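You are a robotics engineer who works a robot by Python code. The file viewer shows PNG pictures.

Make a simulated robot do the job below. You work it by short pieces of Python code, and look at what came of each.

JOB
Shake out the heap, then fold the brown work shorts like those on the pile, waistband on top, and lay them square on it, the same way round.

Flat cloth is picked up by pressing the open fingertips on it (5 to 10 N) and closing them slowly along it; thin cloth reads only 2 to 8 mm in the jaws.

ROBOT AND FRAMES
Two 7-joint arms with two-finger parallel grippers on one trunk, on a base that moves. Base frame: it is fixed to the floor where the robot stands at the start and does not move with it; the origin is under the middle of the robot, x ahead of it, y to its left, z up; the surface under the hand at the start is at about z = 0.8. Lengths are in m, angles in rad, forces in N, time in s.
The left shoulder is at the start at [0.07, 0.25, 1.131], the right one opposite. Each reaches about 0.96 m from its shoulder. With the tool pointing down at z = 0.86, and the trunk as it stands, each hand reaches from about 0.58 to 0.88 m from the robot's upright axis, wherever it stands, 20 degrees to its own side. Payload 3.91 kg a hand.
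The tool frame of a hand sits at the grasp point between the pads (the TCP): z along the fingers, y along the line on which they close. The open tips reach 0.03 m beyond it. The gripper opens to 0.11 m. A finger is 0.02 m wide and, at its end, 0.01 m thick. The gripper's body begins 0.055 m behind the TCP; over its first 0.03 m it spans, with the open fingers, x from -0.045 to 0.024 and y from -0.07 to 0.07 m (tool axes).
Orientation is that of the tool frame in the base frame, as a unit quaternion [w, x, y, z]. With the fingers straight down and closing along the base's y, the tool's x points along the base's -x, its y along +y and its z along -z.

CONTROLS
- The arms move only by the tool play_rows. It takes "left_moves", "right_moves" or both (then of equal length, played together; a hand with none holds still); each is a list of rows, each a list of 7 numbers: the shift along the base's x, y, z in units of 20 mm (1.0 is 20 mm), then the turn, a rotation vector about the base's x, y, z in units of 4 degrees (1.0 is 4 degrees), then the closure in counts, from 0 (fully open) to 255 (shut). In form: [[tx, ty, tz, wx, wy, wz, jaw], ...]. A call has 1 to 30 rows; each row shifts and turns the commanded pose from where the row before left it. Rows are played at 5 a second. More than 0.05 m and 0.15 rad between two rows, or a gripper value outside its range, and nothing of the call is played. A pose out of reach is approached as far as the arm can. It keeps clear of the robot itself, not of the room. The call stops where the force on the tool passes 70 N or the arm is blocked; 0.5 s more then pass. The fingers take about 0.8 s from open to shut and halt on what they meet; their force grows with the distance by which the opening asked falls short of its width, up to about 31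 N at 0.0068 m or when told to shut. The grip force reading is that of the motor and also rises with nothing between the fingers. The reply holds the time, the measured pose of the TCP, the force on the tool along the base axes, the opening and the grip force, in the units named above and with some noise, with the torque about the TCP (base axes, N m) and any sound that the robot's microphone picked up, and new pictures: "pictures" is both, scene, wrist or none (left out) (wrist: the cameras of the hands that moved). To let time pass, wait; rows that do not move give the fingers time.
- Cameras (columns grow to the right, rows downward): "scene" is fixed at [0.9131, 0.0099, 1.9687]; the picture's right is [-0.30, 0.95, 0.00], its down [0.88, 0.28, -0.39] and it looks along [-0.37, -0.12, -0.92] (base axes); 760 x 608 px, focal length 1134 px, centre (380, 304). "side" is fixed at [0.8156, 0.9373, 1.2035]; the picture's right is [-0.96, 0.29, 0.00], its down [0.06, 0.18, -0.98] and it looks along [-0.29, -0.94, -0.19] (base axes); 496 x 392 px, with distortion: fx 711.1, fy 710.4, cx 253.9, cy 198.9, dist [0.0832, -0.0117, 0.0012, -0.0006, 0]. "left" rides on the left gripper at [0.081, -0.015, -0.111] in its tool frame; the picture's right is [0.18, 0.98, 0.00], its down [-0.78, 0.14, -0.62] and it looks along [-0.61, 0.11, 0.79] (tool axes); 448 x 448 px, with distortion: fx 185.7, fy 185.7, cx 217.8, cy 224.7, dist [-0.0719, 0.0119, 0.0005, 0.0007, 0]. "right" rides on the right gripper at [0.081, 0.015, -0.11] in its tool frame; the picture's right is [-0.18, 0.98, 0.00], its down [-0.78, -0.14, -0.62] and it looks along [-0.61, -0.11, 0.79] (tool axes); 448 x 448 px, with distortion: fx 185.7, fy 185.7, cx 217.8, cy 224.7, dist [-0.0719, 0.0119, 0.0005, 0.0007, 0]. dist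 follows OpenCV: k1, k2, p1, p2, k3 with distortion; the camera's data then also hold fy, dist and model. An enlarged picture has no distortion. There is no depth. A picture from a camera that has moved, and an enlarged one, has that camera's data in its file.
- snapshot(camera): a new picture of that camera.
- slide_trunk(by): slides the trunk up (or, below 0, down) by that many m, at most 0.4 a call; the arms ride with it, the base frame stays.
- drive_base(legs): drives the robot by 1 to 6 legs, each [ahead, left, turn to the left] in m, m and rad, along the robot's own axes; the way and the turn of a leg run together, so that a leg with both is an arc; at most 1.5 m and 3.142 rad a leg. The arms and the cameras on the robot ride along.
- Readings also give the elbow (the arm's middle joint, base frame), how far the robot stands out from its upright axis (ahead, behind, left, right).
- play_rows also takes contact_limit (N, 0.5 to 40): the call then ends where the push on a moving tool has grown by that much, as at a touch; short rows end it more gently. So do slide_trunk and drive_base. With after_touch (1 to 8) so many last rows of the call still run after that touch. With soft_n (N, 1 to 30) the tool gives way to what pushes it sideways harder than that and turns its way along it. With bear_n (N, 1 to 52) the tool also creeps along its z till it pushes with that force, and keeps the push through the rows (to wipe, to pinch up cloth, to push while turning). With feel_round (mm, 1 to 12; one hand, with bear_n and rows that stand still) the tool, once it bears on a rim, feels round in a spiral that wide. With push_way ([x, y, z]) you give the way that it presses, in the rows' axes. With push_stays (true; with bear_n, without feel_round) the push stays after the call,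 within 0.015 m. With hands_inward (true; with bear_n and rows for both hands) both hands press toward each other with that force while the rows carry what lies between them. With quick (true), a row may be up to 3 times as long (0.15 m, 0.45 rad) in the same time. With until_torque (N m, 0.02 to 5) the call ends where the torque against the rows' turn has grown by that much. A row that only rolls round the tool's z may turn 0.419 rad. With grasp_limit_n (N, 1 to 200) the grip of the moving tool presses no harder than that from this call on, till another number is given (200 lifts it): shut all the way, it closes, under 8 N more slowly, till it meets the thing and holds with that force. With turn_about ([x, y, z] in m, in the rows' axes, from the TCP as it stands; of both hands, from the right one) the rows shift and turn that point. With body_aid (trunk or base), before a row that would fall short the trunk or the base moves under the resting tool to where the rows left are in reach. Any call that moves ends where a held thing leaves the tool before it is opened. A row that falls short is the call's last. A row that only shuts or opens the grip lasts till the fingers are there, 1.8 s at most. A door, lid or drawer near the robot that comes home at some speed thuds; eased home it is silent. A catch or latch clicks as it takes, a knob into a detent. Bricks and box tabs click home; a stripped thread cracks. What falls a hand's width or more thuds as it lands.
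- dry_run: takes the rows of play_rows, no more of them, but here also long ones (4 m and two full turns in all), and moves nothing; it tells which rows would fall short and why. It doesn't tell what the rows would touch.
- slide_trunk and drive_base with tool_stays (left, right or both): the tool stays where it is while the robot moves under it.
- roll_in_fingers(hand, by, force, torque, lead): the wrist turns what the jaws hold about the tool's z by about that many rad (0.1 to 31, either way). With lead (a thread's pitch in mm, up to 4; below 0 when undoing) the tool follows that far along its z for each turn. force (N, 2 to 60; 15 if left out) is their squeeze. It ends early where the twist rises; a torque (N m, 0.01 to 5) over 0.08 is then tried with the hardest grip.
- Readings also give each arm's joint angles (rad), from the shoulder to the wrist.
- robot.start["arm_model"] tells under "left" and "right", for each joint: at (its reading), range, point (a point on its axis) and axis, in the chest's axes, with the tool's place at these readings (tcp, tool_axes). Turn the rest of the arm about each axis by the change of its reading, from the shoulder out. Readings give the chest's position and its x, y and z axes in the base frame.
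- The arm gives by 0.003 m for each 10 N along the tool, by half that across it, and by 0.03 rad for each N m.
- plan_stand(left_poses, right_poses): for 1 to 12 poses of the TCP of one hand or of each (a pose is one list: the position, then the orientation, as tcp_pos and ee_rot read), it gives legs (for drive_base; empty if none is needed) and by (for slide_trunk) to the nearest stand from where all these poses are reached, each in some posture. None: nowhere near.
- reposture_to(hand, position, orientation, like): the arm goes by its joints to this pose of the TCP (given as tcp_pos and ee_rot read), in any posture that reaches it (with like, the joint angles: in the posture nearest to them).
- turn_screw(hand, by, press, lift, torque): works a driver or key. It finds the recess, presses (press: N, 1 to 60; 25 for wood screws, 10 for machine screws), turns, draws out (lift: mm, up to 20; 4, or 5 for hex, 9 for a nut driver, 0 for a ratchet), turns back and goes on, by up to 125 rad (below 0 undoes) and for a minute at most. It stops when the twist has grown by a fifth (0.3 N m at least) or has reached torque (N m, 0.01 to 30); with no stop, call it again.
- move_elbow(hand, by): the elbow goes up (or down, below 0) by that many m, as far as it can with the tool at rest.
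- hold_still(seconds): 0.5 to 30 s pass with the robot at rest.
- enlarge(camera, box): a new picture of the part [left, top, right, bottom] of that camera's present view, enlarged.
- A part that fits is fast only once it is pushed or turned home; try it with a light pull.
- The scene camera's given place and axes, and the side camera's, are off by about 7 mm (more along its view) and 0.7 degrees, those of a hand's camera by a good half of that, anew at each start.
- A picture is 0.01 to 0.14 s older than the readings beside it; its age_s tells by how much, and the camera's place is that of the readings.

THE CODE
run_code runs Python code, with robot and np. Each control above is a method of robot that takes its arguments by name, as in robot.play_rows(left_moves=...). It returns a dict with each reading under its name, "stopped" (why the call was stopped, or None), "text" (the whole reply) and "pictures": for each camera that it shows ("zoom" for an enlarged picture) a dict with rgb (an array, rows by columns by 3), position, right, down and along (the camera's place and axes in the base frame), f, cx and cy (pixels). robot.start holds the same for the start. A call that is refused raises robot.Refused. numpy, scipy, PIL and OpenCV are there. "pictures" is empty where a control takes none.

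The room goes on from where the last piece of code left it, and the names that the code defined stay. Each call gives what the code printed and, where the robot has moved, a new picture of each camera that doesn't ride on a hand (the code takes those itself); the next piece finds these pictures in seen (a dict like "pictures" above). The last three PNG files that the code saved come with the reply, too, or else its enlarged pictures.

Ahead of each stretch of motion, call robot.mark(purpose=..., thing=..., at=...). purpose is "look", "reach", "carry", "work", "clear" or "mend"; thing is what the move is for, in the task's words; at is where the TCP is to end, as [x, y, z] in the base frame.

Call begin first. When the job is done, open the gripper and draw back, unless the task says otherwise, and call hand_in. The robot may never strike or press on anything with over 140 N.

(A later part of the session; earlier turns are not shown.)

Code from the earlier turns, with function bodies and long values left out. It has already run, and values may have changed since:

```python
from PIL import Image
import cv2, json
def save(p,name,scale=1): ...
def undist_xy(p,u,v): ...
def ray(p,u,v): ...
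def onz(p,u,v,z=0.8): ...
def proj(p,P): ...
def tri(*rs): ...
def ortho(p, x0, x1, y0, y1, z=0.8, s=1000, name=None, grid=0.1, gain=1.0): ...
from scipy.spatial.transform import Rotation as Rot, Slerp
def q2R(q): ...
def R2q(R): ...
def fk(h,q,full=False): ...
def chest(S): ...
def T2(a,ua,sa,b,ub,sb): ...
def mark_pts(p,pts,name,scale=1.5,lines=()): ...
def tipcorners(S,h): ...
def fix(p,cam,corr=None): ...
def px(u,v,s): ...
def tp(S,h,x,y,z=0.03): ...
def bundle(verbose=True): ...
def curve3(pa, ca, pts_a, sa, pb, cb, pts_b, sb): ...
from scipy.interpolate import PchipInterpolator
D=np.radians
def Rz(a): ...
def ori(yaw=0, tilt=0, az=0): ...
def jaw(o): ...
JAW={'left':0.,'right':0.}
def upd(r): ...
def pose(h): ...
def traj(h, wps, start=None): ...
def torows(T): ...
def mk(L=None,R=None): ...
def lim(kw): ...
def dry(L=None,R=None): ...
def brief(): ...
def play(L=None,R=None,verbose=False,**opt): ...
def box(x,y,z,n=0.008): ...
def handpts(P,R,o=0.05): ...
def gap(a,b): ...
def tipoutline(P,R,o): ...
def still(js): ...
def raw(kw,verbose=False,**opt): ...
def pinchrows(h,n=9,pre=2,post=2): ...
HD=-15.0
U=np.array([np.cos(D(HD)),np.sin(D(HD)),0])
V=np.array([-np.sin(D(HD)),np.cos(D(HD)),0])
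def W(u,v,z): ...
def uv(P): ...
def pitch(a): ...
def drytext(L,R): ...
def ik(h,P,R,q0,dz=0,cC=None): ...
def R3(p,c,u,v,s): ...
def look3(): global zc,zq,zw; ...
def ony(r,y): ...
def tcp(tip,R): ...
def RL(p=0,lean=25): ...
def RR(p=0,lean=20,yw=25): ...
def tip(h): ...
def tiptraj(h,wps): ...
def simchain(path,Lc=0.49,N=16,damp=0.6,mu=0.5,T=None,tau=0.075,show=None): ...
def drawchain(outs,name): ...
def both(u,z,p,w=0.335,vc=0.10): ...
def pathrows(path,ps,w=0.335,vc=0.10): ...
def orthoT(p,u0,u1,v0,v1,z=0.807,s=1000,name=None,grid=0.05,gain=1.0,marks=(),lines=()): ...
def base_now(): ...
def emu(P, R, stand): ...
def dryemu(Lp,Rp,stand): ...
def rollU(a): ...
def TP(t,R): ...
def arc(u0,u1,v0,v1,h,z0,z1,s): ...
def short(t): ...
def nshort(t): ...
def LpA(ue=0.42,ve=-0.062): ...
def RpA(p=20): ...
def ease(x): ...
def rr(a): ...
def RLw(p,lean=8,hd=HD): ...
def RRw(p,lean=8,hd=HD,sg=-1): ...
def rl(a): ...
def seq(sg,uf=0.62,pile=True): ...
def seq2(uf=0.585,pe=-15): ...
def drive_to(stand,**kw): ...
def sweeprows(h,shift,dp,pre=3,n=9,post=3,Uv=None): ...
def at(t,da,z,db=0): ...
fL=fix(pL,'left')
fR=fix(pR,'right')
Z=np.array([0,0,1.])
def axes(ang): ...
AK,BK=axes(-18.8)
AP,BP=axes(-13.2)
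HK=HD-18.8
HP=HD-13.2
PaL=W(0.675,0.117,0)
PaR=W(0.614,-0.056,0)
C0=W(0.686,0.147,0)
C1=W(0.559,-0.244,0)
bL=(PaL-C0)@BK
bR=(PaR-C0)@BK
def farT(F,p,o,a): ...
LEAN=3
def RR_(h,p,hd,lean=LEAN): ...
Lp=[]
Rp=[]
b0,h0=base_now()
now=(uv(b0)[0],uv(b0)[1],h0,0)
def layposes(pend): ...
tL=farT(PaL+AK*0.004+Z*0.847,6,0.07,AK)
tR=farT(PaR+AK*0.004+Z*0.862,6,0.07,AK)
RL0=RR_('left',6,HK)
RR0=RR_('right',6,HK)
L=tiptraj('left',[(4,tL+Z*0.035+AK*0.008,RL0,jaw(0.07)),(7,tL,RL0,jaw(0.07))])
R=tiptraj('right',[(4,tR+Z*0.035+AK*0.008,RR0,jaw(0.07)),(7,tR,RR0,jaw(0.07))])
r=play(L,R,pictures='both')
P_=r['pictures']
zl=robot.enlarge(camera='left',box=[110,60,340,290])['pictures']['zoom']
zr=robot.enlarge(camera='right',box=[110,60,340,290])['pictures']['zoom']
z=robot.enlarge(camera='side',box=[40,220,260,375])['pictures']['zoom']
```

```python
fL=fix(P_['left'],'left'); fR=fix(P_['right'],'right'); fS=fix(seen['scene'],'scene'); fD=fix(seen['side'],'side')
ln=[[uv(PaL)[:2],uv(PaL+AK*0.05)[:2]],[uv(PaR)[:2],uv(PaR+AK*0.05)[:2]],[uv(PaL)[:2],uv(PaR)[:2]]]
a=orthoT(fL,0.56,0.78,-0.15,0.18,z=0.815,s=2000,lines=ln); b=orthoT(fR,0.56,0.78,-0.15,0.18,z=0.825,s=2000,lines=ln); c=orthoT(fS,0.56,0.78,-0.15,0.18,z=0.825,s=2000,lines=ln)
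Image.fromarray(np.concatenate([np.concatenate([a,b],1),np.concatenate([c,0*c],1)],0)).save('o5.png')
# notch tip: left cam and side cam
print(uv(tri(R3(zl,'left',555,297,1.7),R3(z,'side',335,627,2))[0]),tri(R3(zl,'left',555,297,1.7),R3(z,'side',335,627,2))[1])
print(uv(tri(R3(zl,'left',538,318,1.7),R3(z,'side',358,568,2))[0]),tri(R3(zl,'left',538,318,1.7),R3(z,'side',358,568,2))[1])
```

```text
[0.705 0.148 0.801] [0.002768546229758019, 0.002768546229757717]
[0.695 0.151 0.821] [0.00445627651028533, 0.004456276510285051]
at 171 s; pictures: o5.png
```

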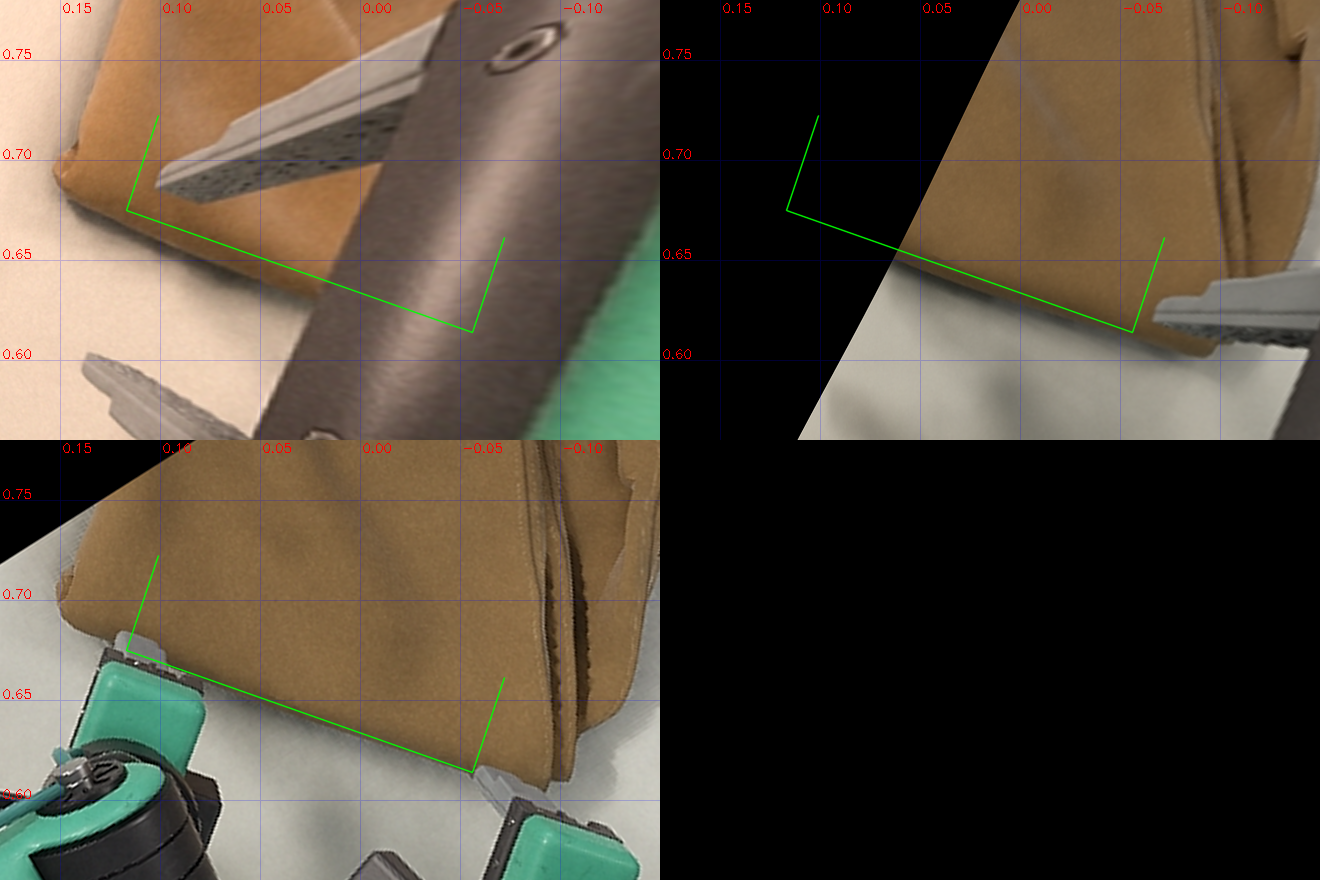

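```python
def wp(h,Pa,R0,pts): return tiptraj(h,[(k,farT(Pa+AK*s+Z*z,6,0.07,AK),R0,None) for k,s,z in pts])
L=wp('left',PaL,RL0,[(4,0.011,0.829),(8,0.029,0.822),(12,0.045,0.816),(14,0.049,0.810),(17,0.050,0.803)])
R=wp('right',PaR,RR0,[(4,0.011,0.843),(8,0.028,0.829),(12,0.042,0.816),(14,0.045,0.810),(17,0.046,0.803)])
robot.mark(purpose='reach',thing='folded brown work shorts (cross fold, both ends)',at=list(map(float,L[0][-3])))
r=play(L,R,contact_limit=4,pictures='both'); P_=r['pictures']
for h in('left','right'): print(h,uv(tip(h)))
def wz(box=(110,60,340,290),name='w.png'):
    global zl,zr
    zl=robot.enlarge(camera='left',box=list(box))['pictures']['zoom']; zr=robot.enlarge(camera='right',box=list(box))['pictures']['zoom']
    Image.fromarray(cv2.resize(np.concatenate([zl['rgb'],zr['rgb']],1).astype('uint8'),None,fx=1.7,fy=1.7,interpolation=cv2.INTER_CUBIC)).save(name)
wz()
z=robot.enlarge(camera='side',box=[0,220,240,385])['pictures']['zoom']; save(z,'z.png',2)
```

```text
t 174.7 stopped stopped in row 15 (right hand): the force on the tool changed by as much as was asked; the commanded pose now lies on the row's line, as far along as the tool got
left [0.6865, -0.0637, 0.8384] z [ 0.053 -0.101 -0.994] F [-0.2, -0.3, 0.3] open 0.0701 grip 0.0 q [ 1.52  0.65 -1.82  1.75  1.44 -1.19 -0.81]
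right [0.5791, -0.2155, 0.8399] z [ 0.116 -0.015 -0.993] F [-0.9, 1.1, 2.9] open 0.07 grip 0.2 q [ 1.29  0.4  -1.56  1.86 -1.97  1.52  0.25]
left [0.682 0.114 0.809]
right [ 0.619 -0.058  0.81 ]
at 175 s; pictures: scene, side, w.png, z.png
```

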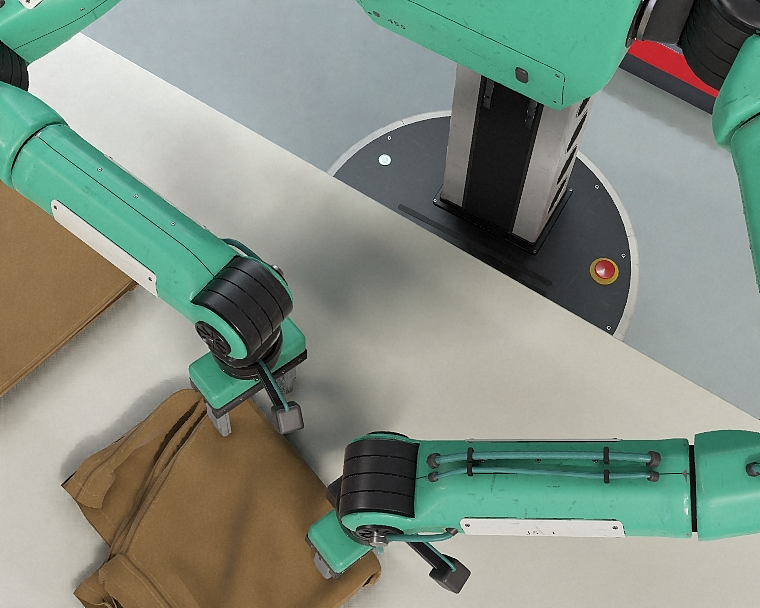

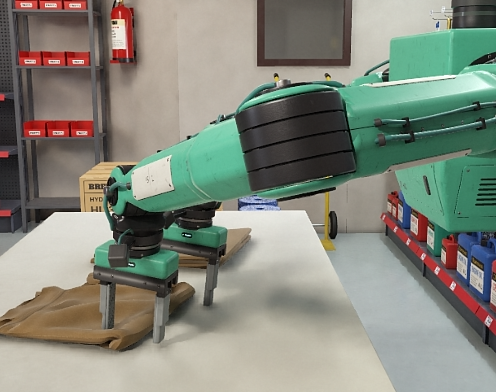

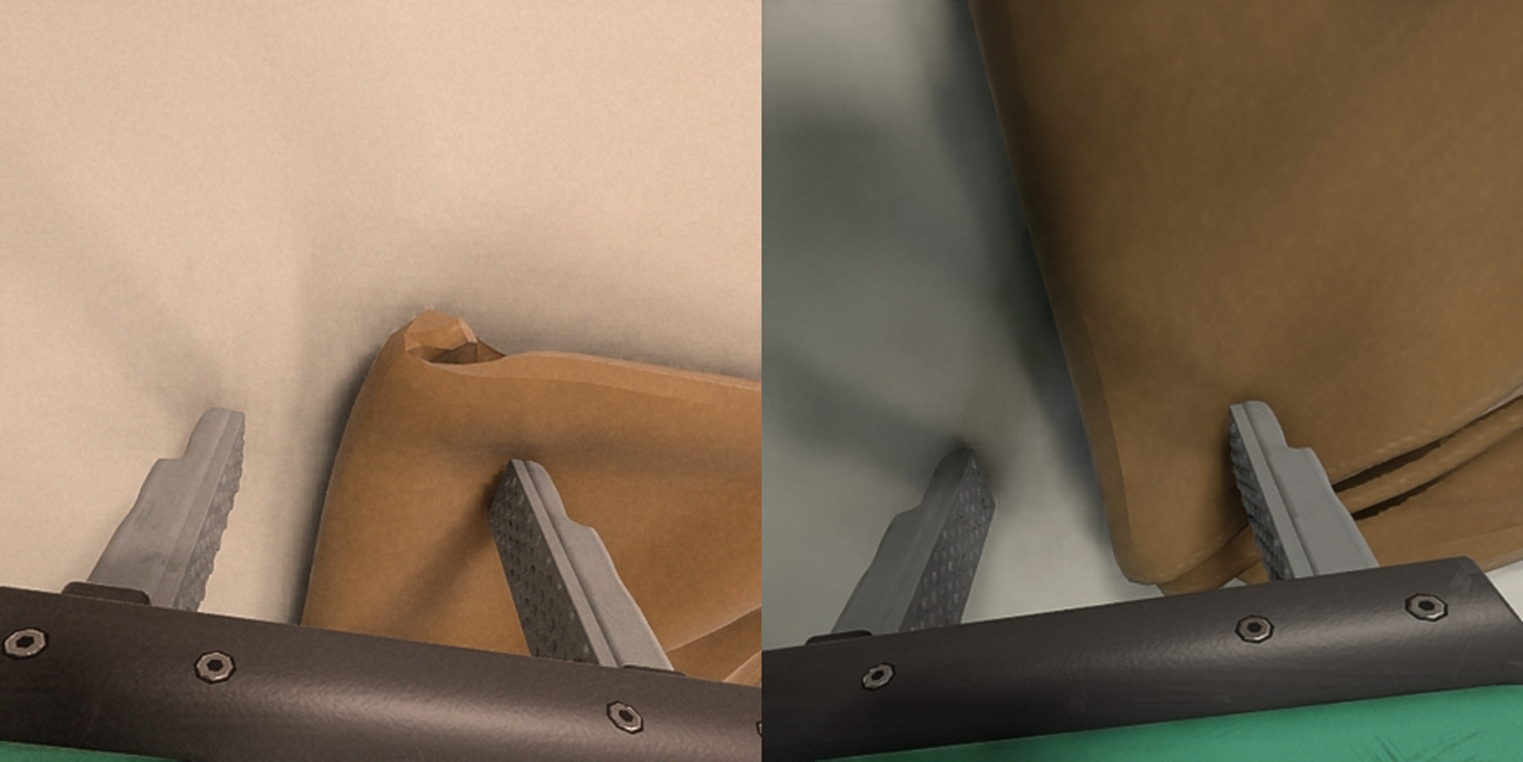

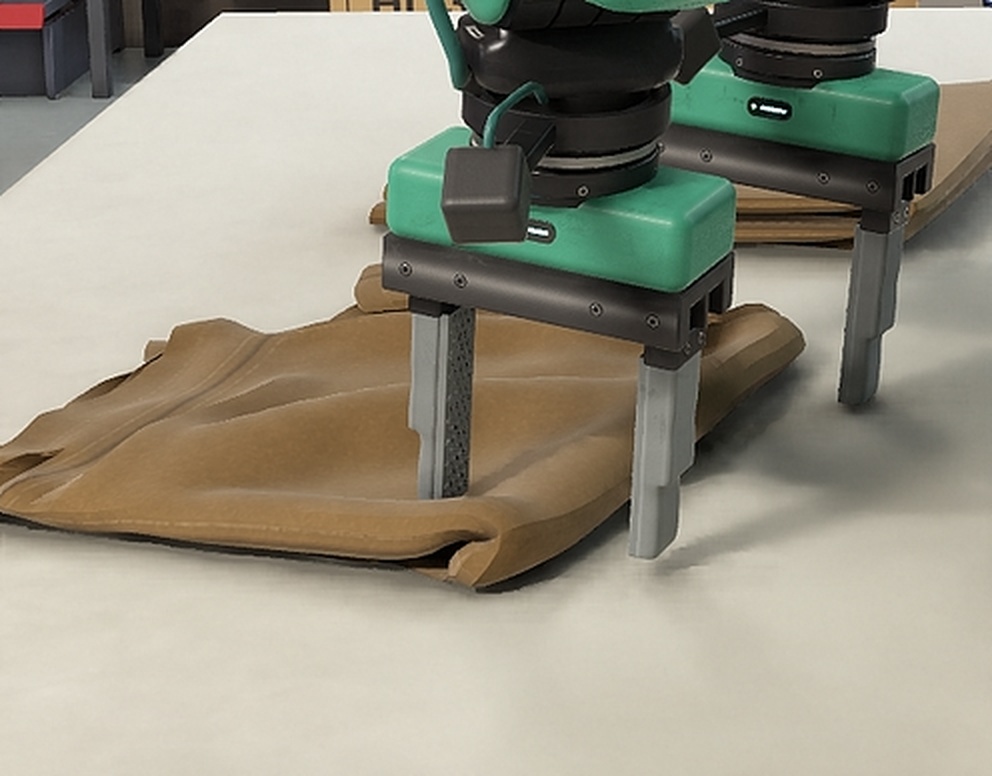

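```python
robot.mark(purpose='reach',thing='folded brown work shorts (pinch the cross fold)',at=list(map(float,pose('left')[0]+AK*0.02)))
r=raw(dict(left_moves=sweeprows('left',0.021,11,pre=4,n=9,post=3,Uv=AK),right_moves=sweeprows('right',0.021,11,pre=4,n=9,post=3,Uv=AK)),bear_n=5,grasp_limit_n=16,pictures='both'); P_=r['pictures']
for h in('left','right'): print(h,uv(tip(h)))
wz()
z=robot.enlarge(camera='side',box=[0,220,240,385])['pictures']['zoom']; save(z,'z.png',2)
```

```text
t 179.2 stopped None
left [0.706, -0.0772, 0.8354] z [ 0.218 -0.213 -0.952] F [0.7, -1.6, 6.5] open 0.0164 grip 13.8 q [ 1.49  0.68 -1.8   1.79  1.24 -1.05 -0.73]
right [0.5964, -0.2272, 0.8413] z [ 0.278 -0.12  -0.953] F [-0.2, 1.5, 5.1] open 0.0139 grip 15.3 q [ 1.32  0.4  -1.62  1.88 -2.15  1.54  0.3 ]
left [0.71  0.104 0.807]
right [ 0.644 -0.066  0.813]
at 180 s; pictures: scene, side, w.png, z.png
```

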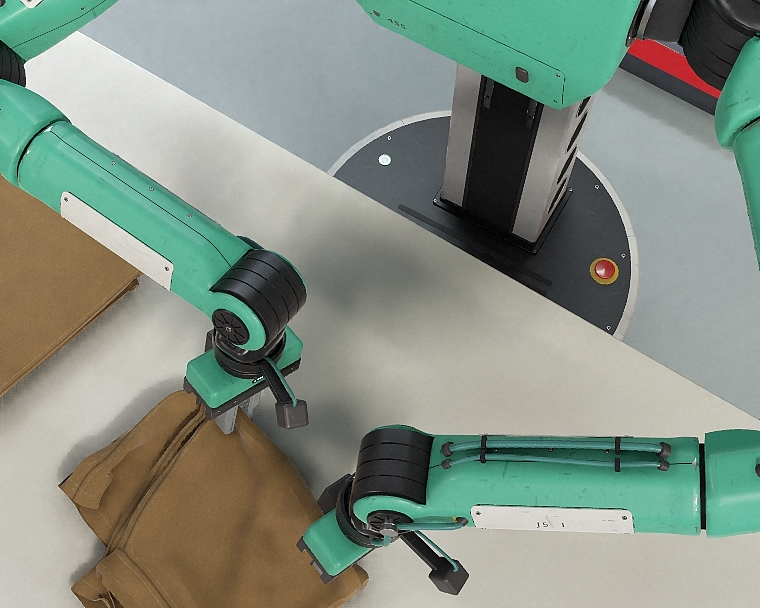

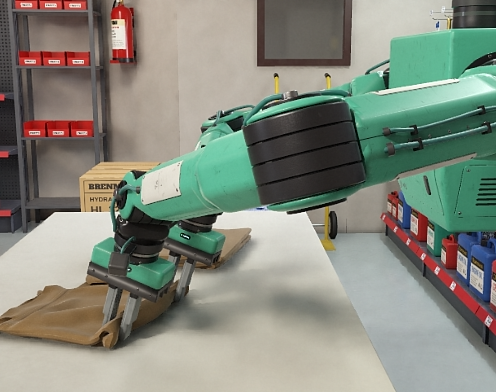

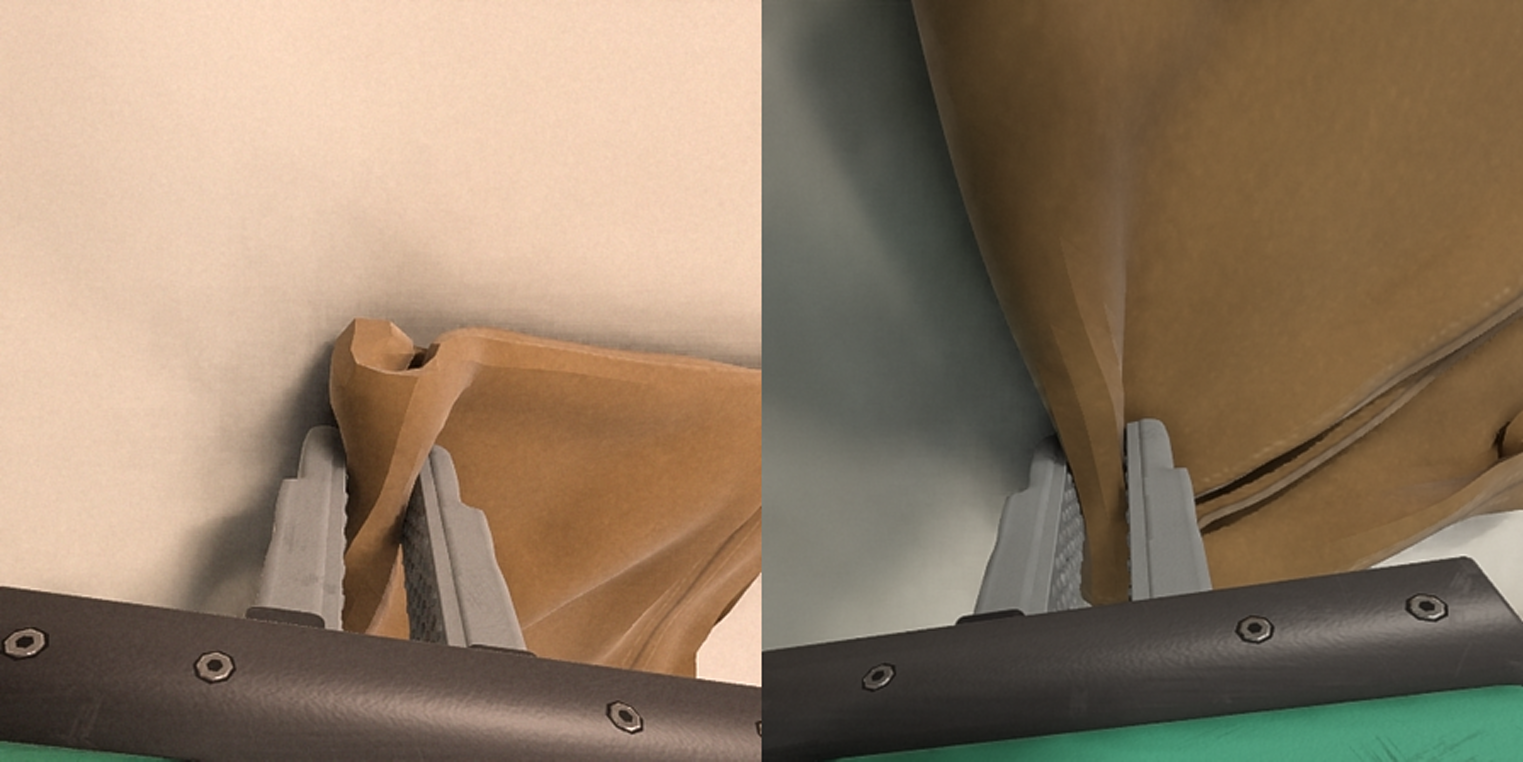

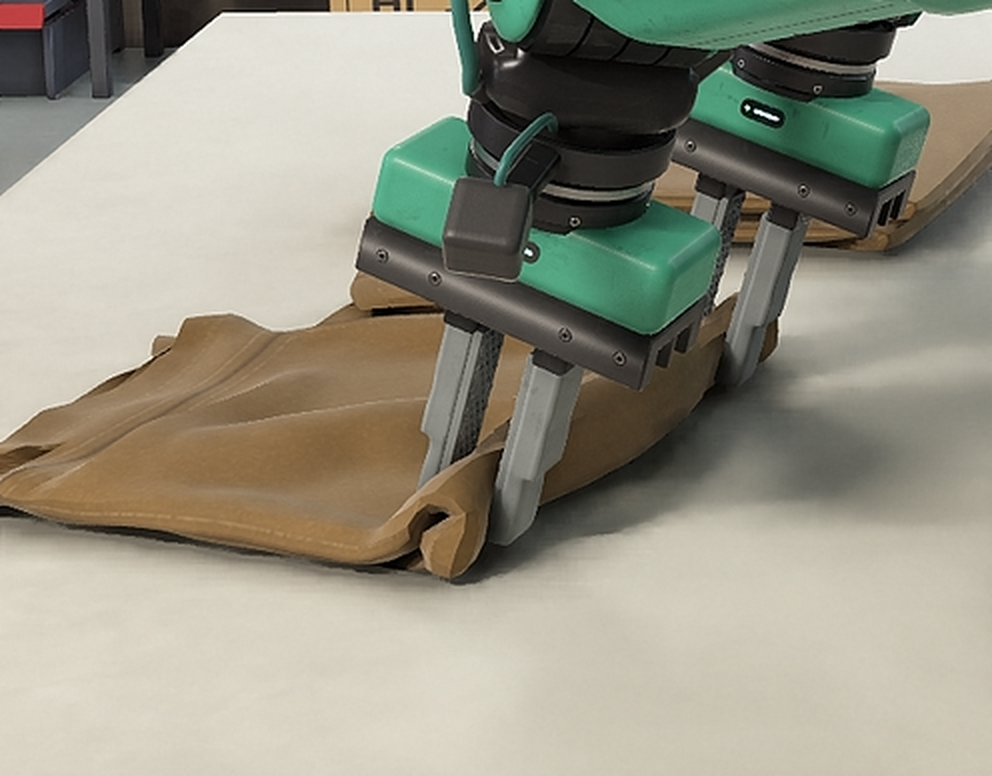

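```python
for st in[(0.04,-0.28,-18,0),(0.03,-0.27,-20,0),(0.04,-0.26,-22,0)]:
    print(st,[nshort(dryemu(*layposes(pe),st)) for pe in(35,45)])
tL0,tR0=tip('left'),tip('right'); print('spacing',np.linalg.norm(tL0-tR0),(tL0-C0)@AK,(tR0-C0)@AK,(tL0-C0)@BK,(tR0-C0)@BK)
RLg,RRg=RR_('left',17,HK),RR_('right',17,HK)
tL1=tL0+AK*0.035; tL1[2]=0.895; tR1=tR0+AK*0.039; tR1[2]=0.90
L=tiptraj('left',[(2,tL0+Z*0.018+AK*0.002,RLg,None),(7,tL1,RLg,None)]); R=tiptraj('right',[(2,tR0+Z*0.018+AK*0.002,RRg,None),(7,tR1,RRg,None)])
robot.mark(purpose='carry',thing='folded brown work shorts (lift off the table)',at=list(map(float,L[0][-1])))
r=play(L,R,pictures='both'); P_=r['pictures']
wz(box=(60,20,380,340))
z=robot.enlarge(camera='side',box=[0,200,250,385])['pictures']['zoom']; save(z,'z.png',2)
```

```text
(0.04, -0.28, -18, 0) ['OK', 'OK']
(0.03, -0.27, -20, 0) ['OK', 'OK']
(0.04, -0.26, -22, 0) ['OK', 'OK']
spacing 0.18254164935814807 0.036588730511827074 0.028883025430174805 -0.033319514800379056 -0.21560379416579503
t 182.7 stopped None
left [0.7347, -0.0953, 0.9203] z [ 0.21  -0.202 -0.957] F [-0.2, -1.3, -0.8] open 0.0145 grip 13.5 q [ 1.61  0.64 -1.74  1.72  1.41 -1.17 -0.82]
right [0.6293, -0.2494, 0.926] z [ 0.264 -0.119 -0.957] F [0.2, 1.1, -0.5] open 0.0128 grip 14.6 q [ 1.44  0.42 -1.52  1.84 -1.98  1.61  0.19]
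at 183 s; pictures: scene, side, w.png, z.png
```

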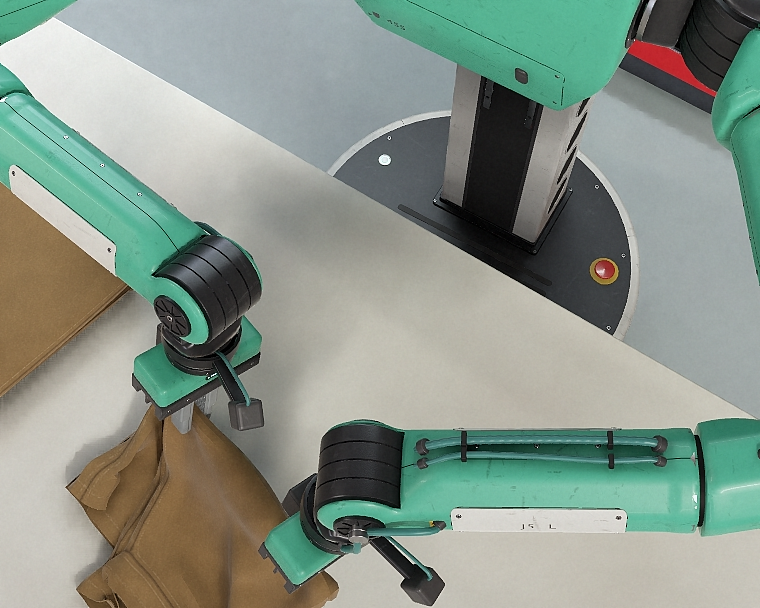

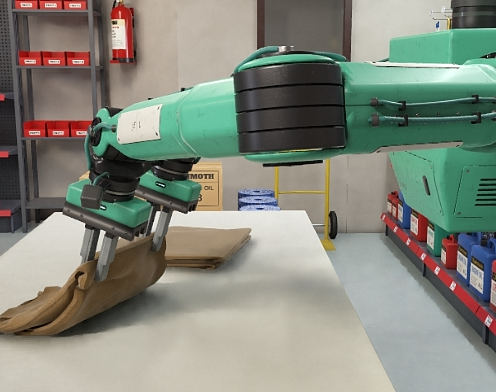

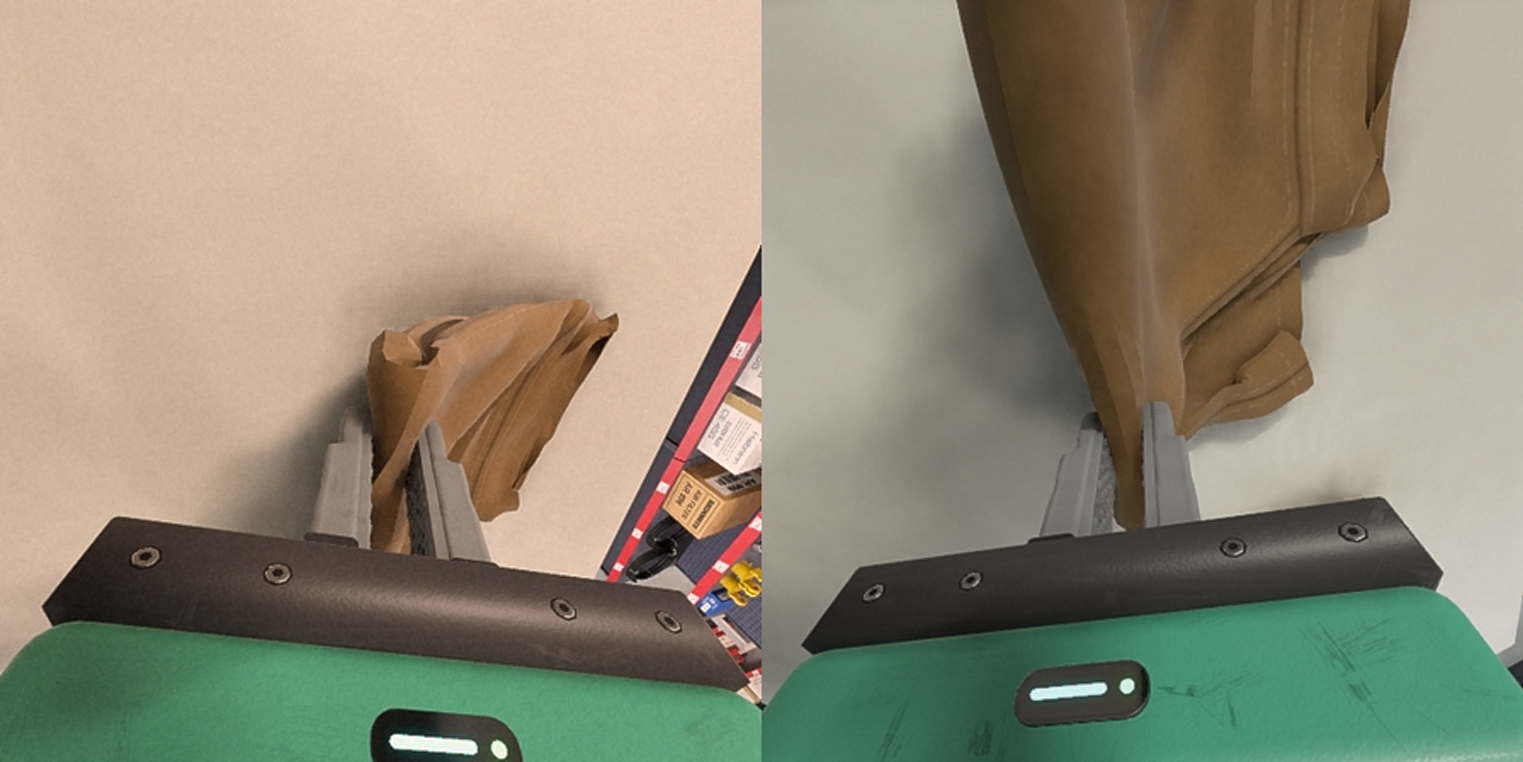

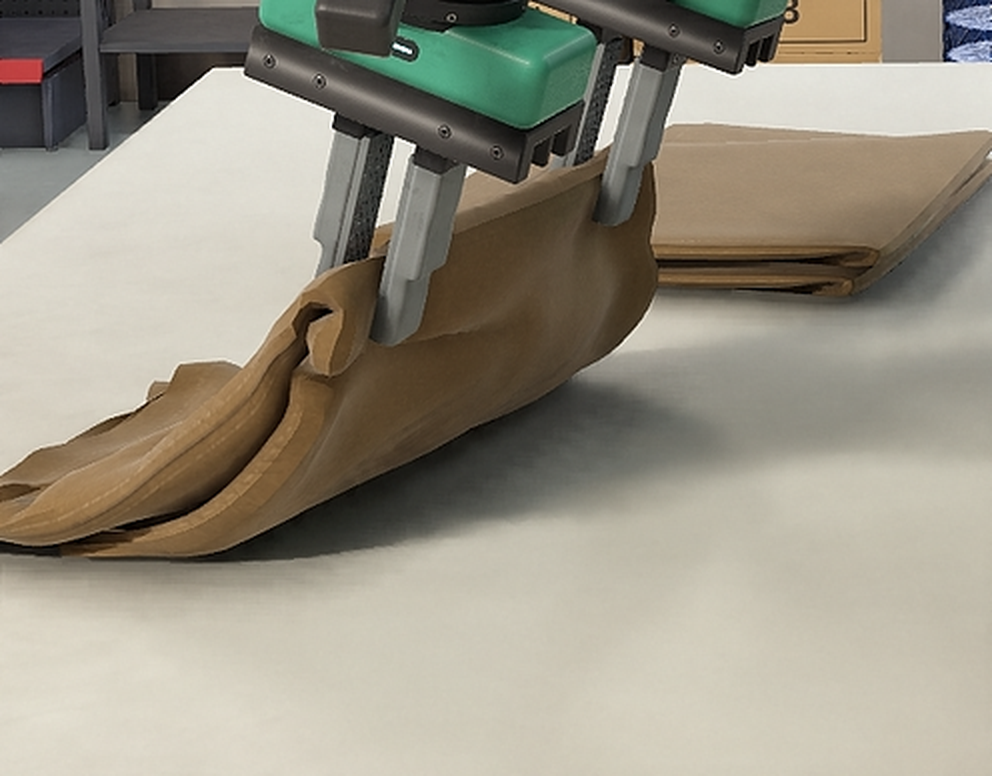

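```python
STAND=(0.04,-0.28,-18,0)
bL,bR=-0.034,-0.2175
HL=emu(C1+BP*bL+AP*0.275+Z*1.105,RR_('left',15,HP),STAND); HR=emu(C1+BP*bR+AP*0.275+Z*1.105,RR_('right',15,HP),STAND)
print(uv(HL[0]),uv(HR[0]))
def both_path(wps):
    # wps: (row, mid point of tips, heading of the packet axis (base frame), pitch, half spacing); keeps the spacing
    tl,tr=tip('left'),tip('right'); d=tl-tr; RLn,RRn=pose('left')[1],pose('right')[1]
    ts=[0]+[w[0] for w in wps]; tt=np.arange(ts[-1]+1)
    hd0=np.degrees(np.arctan2(d[1],d[0]))-90
    X=np.array([list((tl+tr)/2)+[hd0,np.hypot(d[0],d[1])/2,d[2]/2]]+[list(w[1])+[w[2],w[4],0] for w in wps])
    Y=PchipInterpolator(ts,X)(tt); out=[]
    for h,sg,R0 in(('left',1,RLn),('right',-1,RRn)):
        Rs=Slerp(ts,Rot.from_matrix([R0]+[RR_(h,w[3],w[2]) for w in wps]))(tt).as_matrix()
        T=Y[:,:3]+sg*np.stack([-np.sin(D(Y[:,3]))*Y[:,4],np.cos(D(Y[:,3]))*Y[:,4],Y[:,5]],1)
        out.append((T-0.03*Rs[:,:,2],Rs,np.full(len(tt),JAW[h])))
    return out
m0=(tip('left')+tip('right'))/2; m1=(HL[0]+HR[0])/2; hd1=HP+(h0-STAND[2]); hs=0.0918
ma=m0+AK*0.075; ma[2]=0.985; mb=m0+AK*0.125-BK*0.008; mb[2]=1.06
L,R=both_path([(5,ma,HK,17,hs),(9,mb,HK+3,16,hs),(15,m1,hd1,15,hs)])
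dry(L,R)
print([np.round(uv(p),3).tolist() for p in (m0,ma,mb,m1)],hd1)
```

```text
[ 0.876 -0.044  1.105] [ 0.851 -0.226  1.105]
{'left_moves': (15, np.float64(0.0246), np.float64(0.024)), 'right_moves': (15, np.float64(0.0259), np.float64(0.024))}
every row is in reach
[[0.711, 0.007, 0.894], [0.782, -0.017, 0.985], [0.827, -0.041, 1.06], [0.864, -0.135, 1.105]] -22.74777571336503
at 183 s; pictures: scene, side
```

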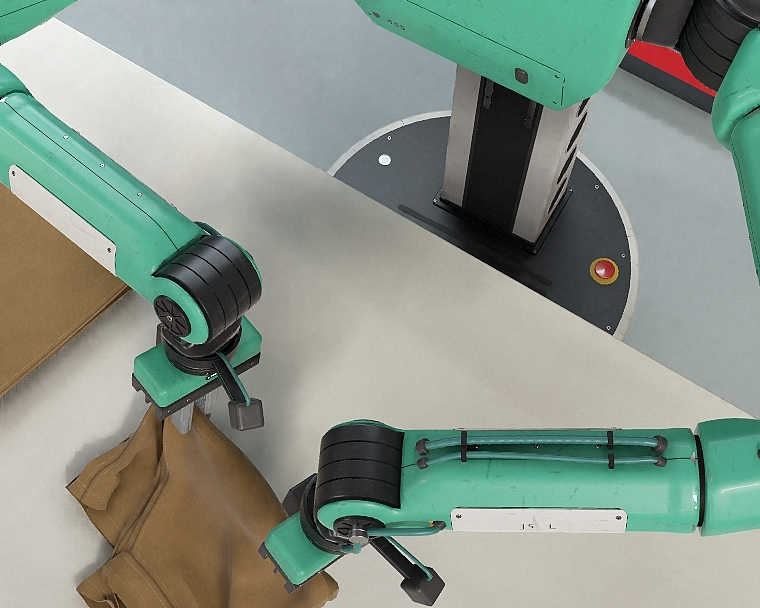

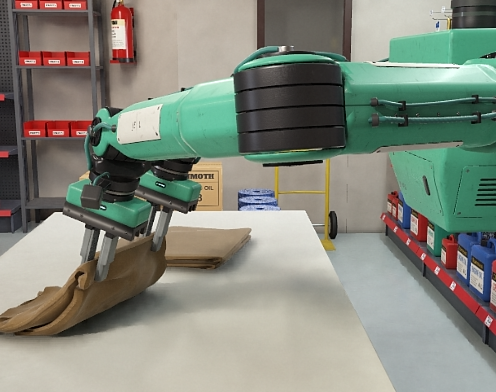

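```python
robot.mark(purpose='carry',thing='folded brown work shorts (to the pile)',at=list(map(float,L[0][-1])))
r=play(L,R,pictures='both'); P_=r['pictures']
wz(box=(0,0,448,448))
z=robot.enlarge(camera='side',box=[0,60,280,340])['pictures']['zoom']; save(z,'z.png',2.2)
```

```text
t 186.9 stopped None
left [0.8277, -0.265, 1.1335] z [ 0.216 -0.143 -0.966] F [0.1, -1.0, -1.5] open 0.0145 grip 13.6 q [ 1.84  0.06 -1.6   0.86  1.67 -1.49 -0.94]
right [0.7555, -0.4362, 1.1341] z [ 0.259 -0.053 -0.964] F [-0.2, 1.3, -1.0] open 0.0128 grip 14.0 q [ 1.71  0.52 -1.34  1.29 -1.72  1.69 -0.65]
at 189 s; pictures: scene, side, w.png, z.png
```

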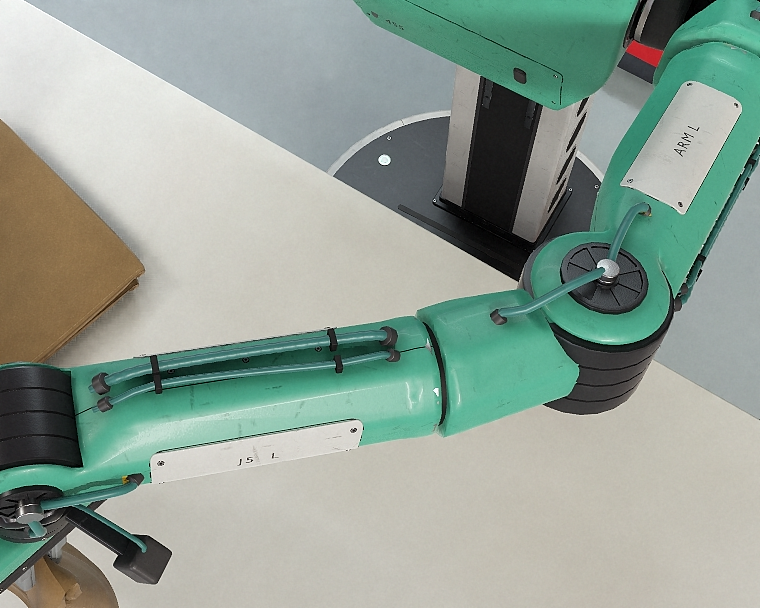

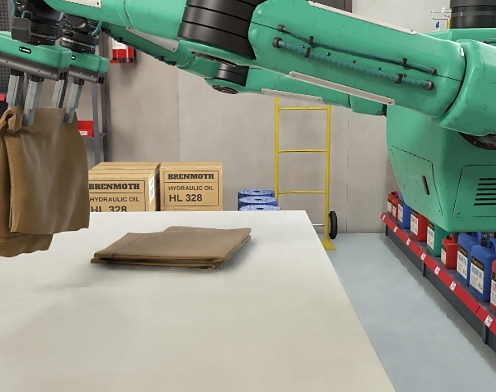

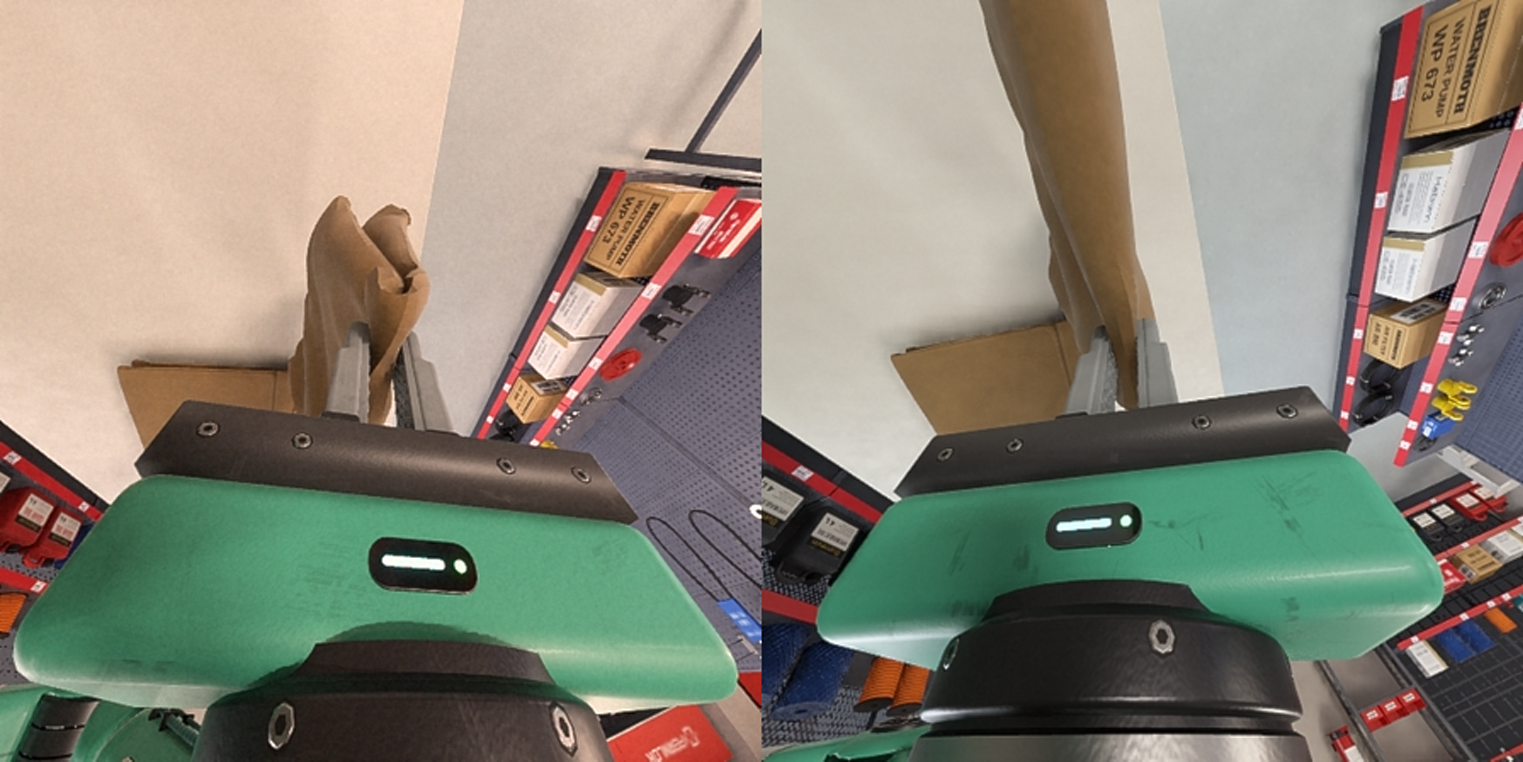

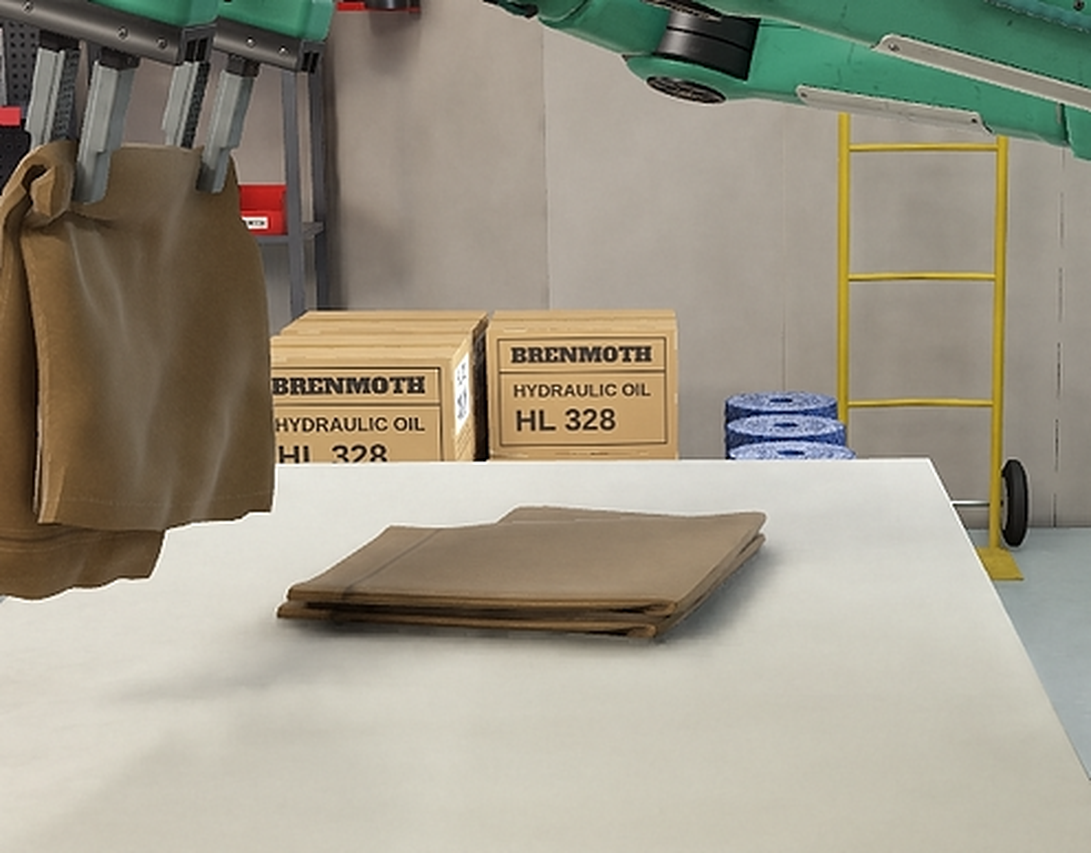

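```python
def onplane(rr,P0,n): o,d=rr; return o+d*((P0-o)@n)/(d@n)
tl,tr=tip('left'),tip('right'); Bh=(tl-tr)/np.linalg.norm(tl-tr); Ah=np.cross(Bh,Z)
for nm,(u_,v_),off in[('hem inner',(38,524),0.0),('hem outer',(272,510),0.0),('waist right',(152,578),0.025),('waist mid',(30,599),0.025),('left tip near',(92,200),-0.011),('right tip near',(210,192),-0.011)]:
    P=onplane(R3(z,'side',u_,v_,2.2),tl+Ah*off,Ah); print(nm,np.round([(P-tl)@Bh,(P-tl)[2]],3))
fS=fix(seen['scene'],'scene'); fD=fix(seen['side'],'side'); fR=fix(P_['right'],'right'); fL=fix(P_['left'],'left')
pile=[(0.559,-0.244),(0.495,-0.512),(0.777,-0.488),(0.82,-0.305),(0.559,-0.244)]
a=orthoT(fS,0.45,0.88,-0.6,-0.2,z=0.828,s=1300,lines=[pile]); b=orthoT(fR,0.45,0.88,-0.6,-0.2,z=0.828,s=1300,lines=[pile]); c=orthoT(fL,0.45,0.88,-0.6,-0.2,z=0.828,s=1300,lines=[pile])
Image.fromarray(np.concatenate([a,b,c],1)).save('o6.png')
mark_pts(fix(z,'side'),[W(u,v,0.828) for u,v in pile]+[W(0.696,-0.566,0.82)],'m.png',2.2);
```

```text
hem inner [ 0.06  -0.159]
hem outer [-0.295 -0.232]
waist right [-0.144 -0.242]
waist mid [ 0.022 -0.21 ]
left tip near [-0.004  0.002]
right tip near [-0.177 -0.007]
at 189 s; pictures: o6.png, m.png
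```

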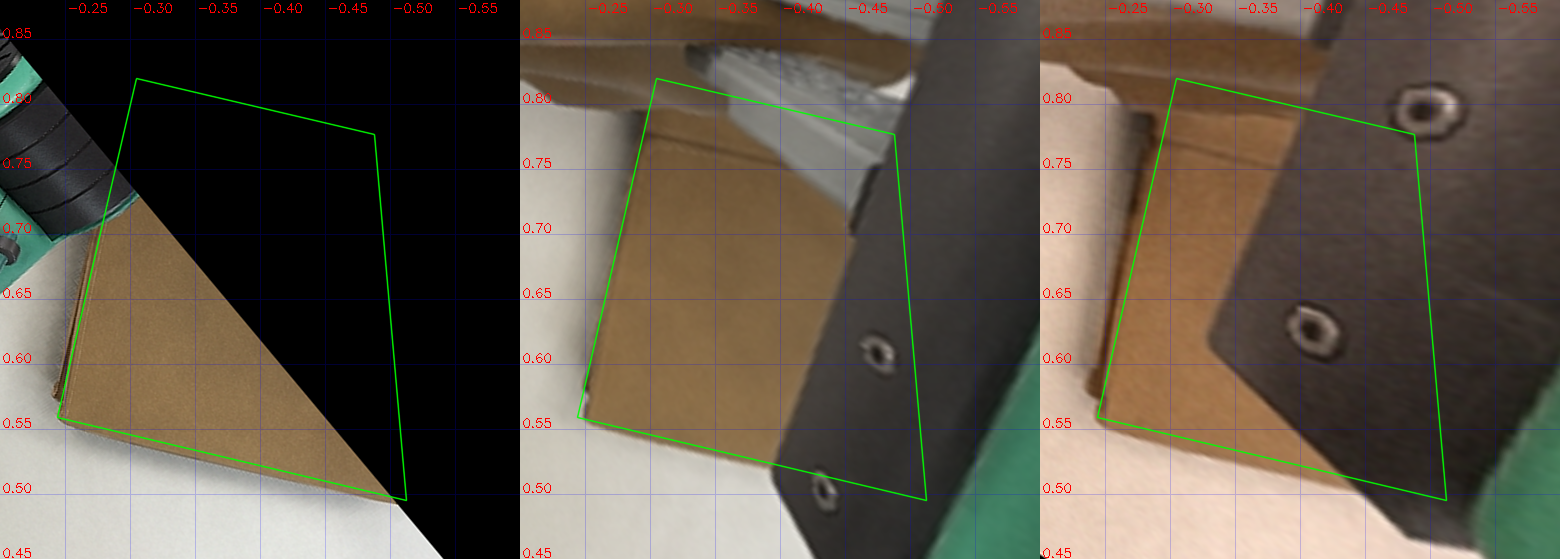

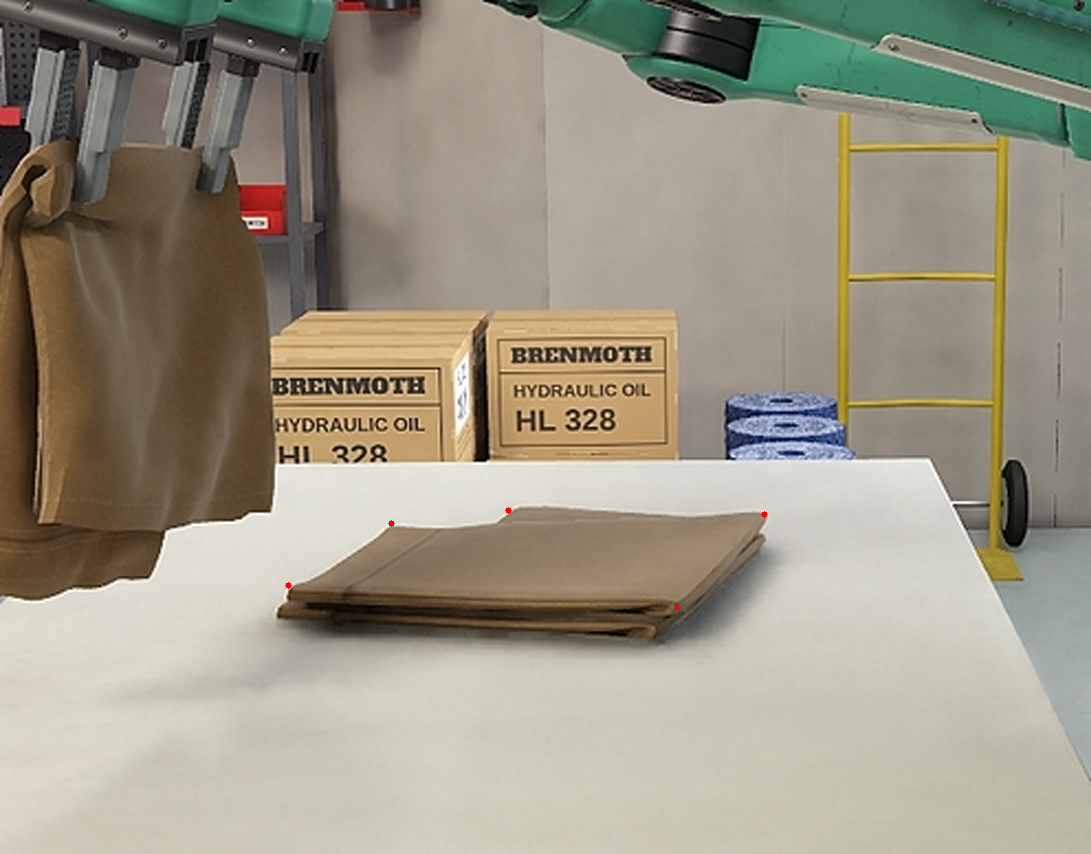

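```python
robot.mark(purpose='carry',thing='folded brown work shorts (to the pile)',at=list(map(float,TP(C1+BP*bL+AP*0.275+Z*1.105,RR_('left',15,HP))[0])))
r=drive_to(STAND)
for h in('left','right'): t=tip(h); print(h,uv(t),np.round([(t-C1)@AP,(t-C1)@BP],3))
P_={h:robot.snapshot(camera=h)['pictures'][h] for h in('left','right')}
wz(box=(40,0,340,300))
z=robot.enlarge(camera='side',box=[30,60,280,310])['pictures']['zoom']; save(z,'z.png',2.4)
```

```text
t 191.2 stopped None
left [0.6954, -0.5366, 1.1339] z [ 0.202 -0.161 -0.966] F [-0.4, -0.7, -1.1] open 0.0145 grip 13.7 q [ 1.84  0.06 -1.6   0.86  1.67 -1.49 -0.94]
right [0.6078, -0.7006, 1.1341] z [ 0.254 -0.076 -0.964] F [0.3, 1.3, -0.9] open 0.0128 grip 14.4 q [ 1.71  0.52 -1.34  1.29 -1.72  1.69 -0.65]
[ 0.042 -0.28   0.   ] -18.334649444186343
left [ 0.818 -0.341  1.105] [ 0.274 -0.036]
right [ 0.776 -0.52   1.105] [ 0.275 -0.219]
at 192 s; pictures: scene, side, w.png, z.png
```

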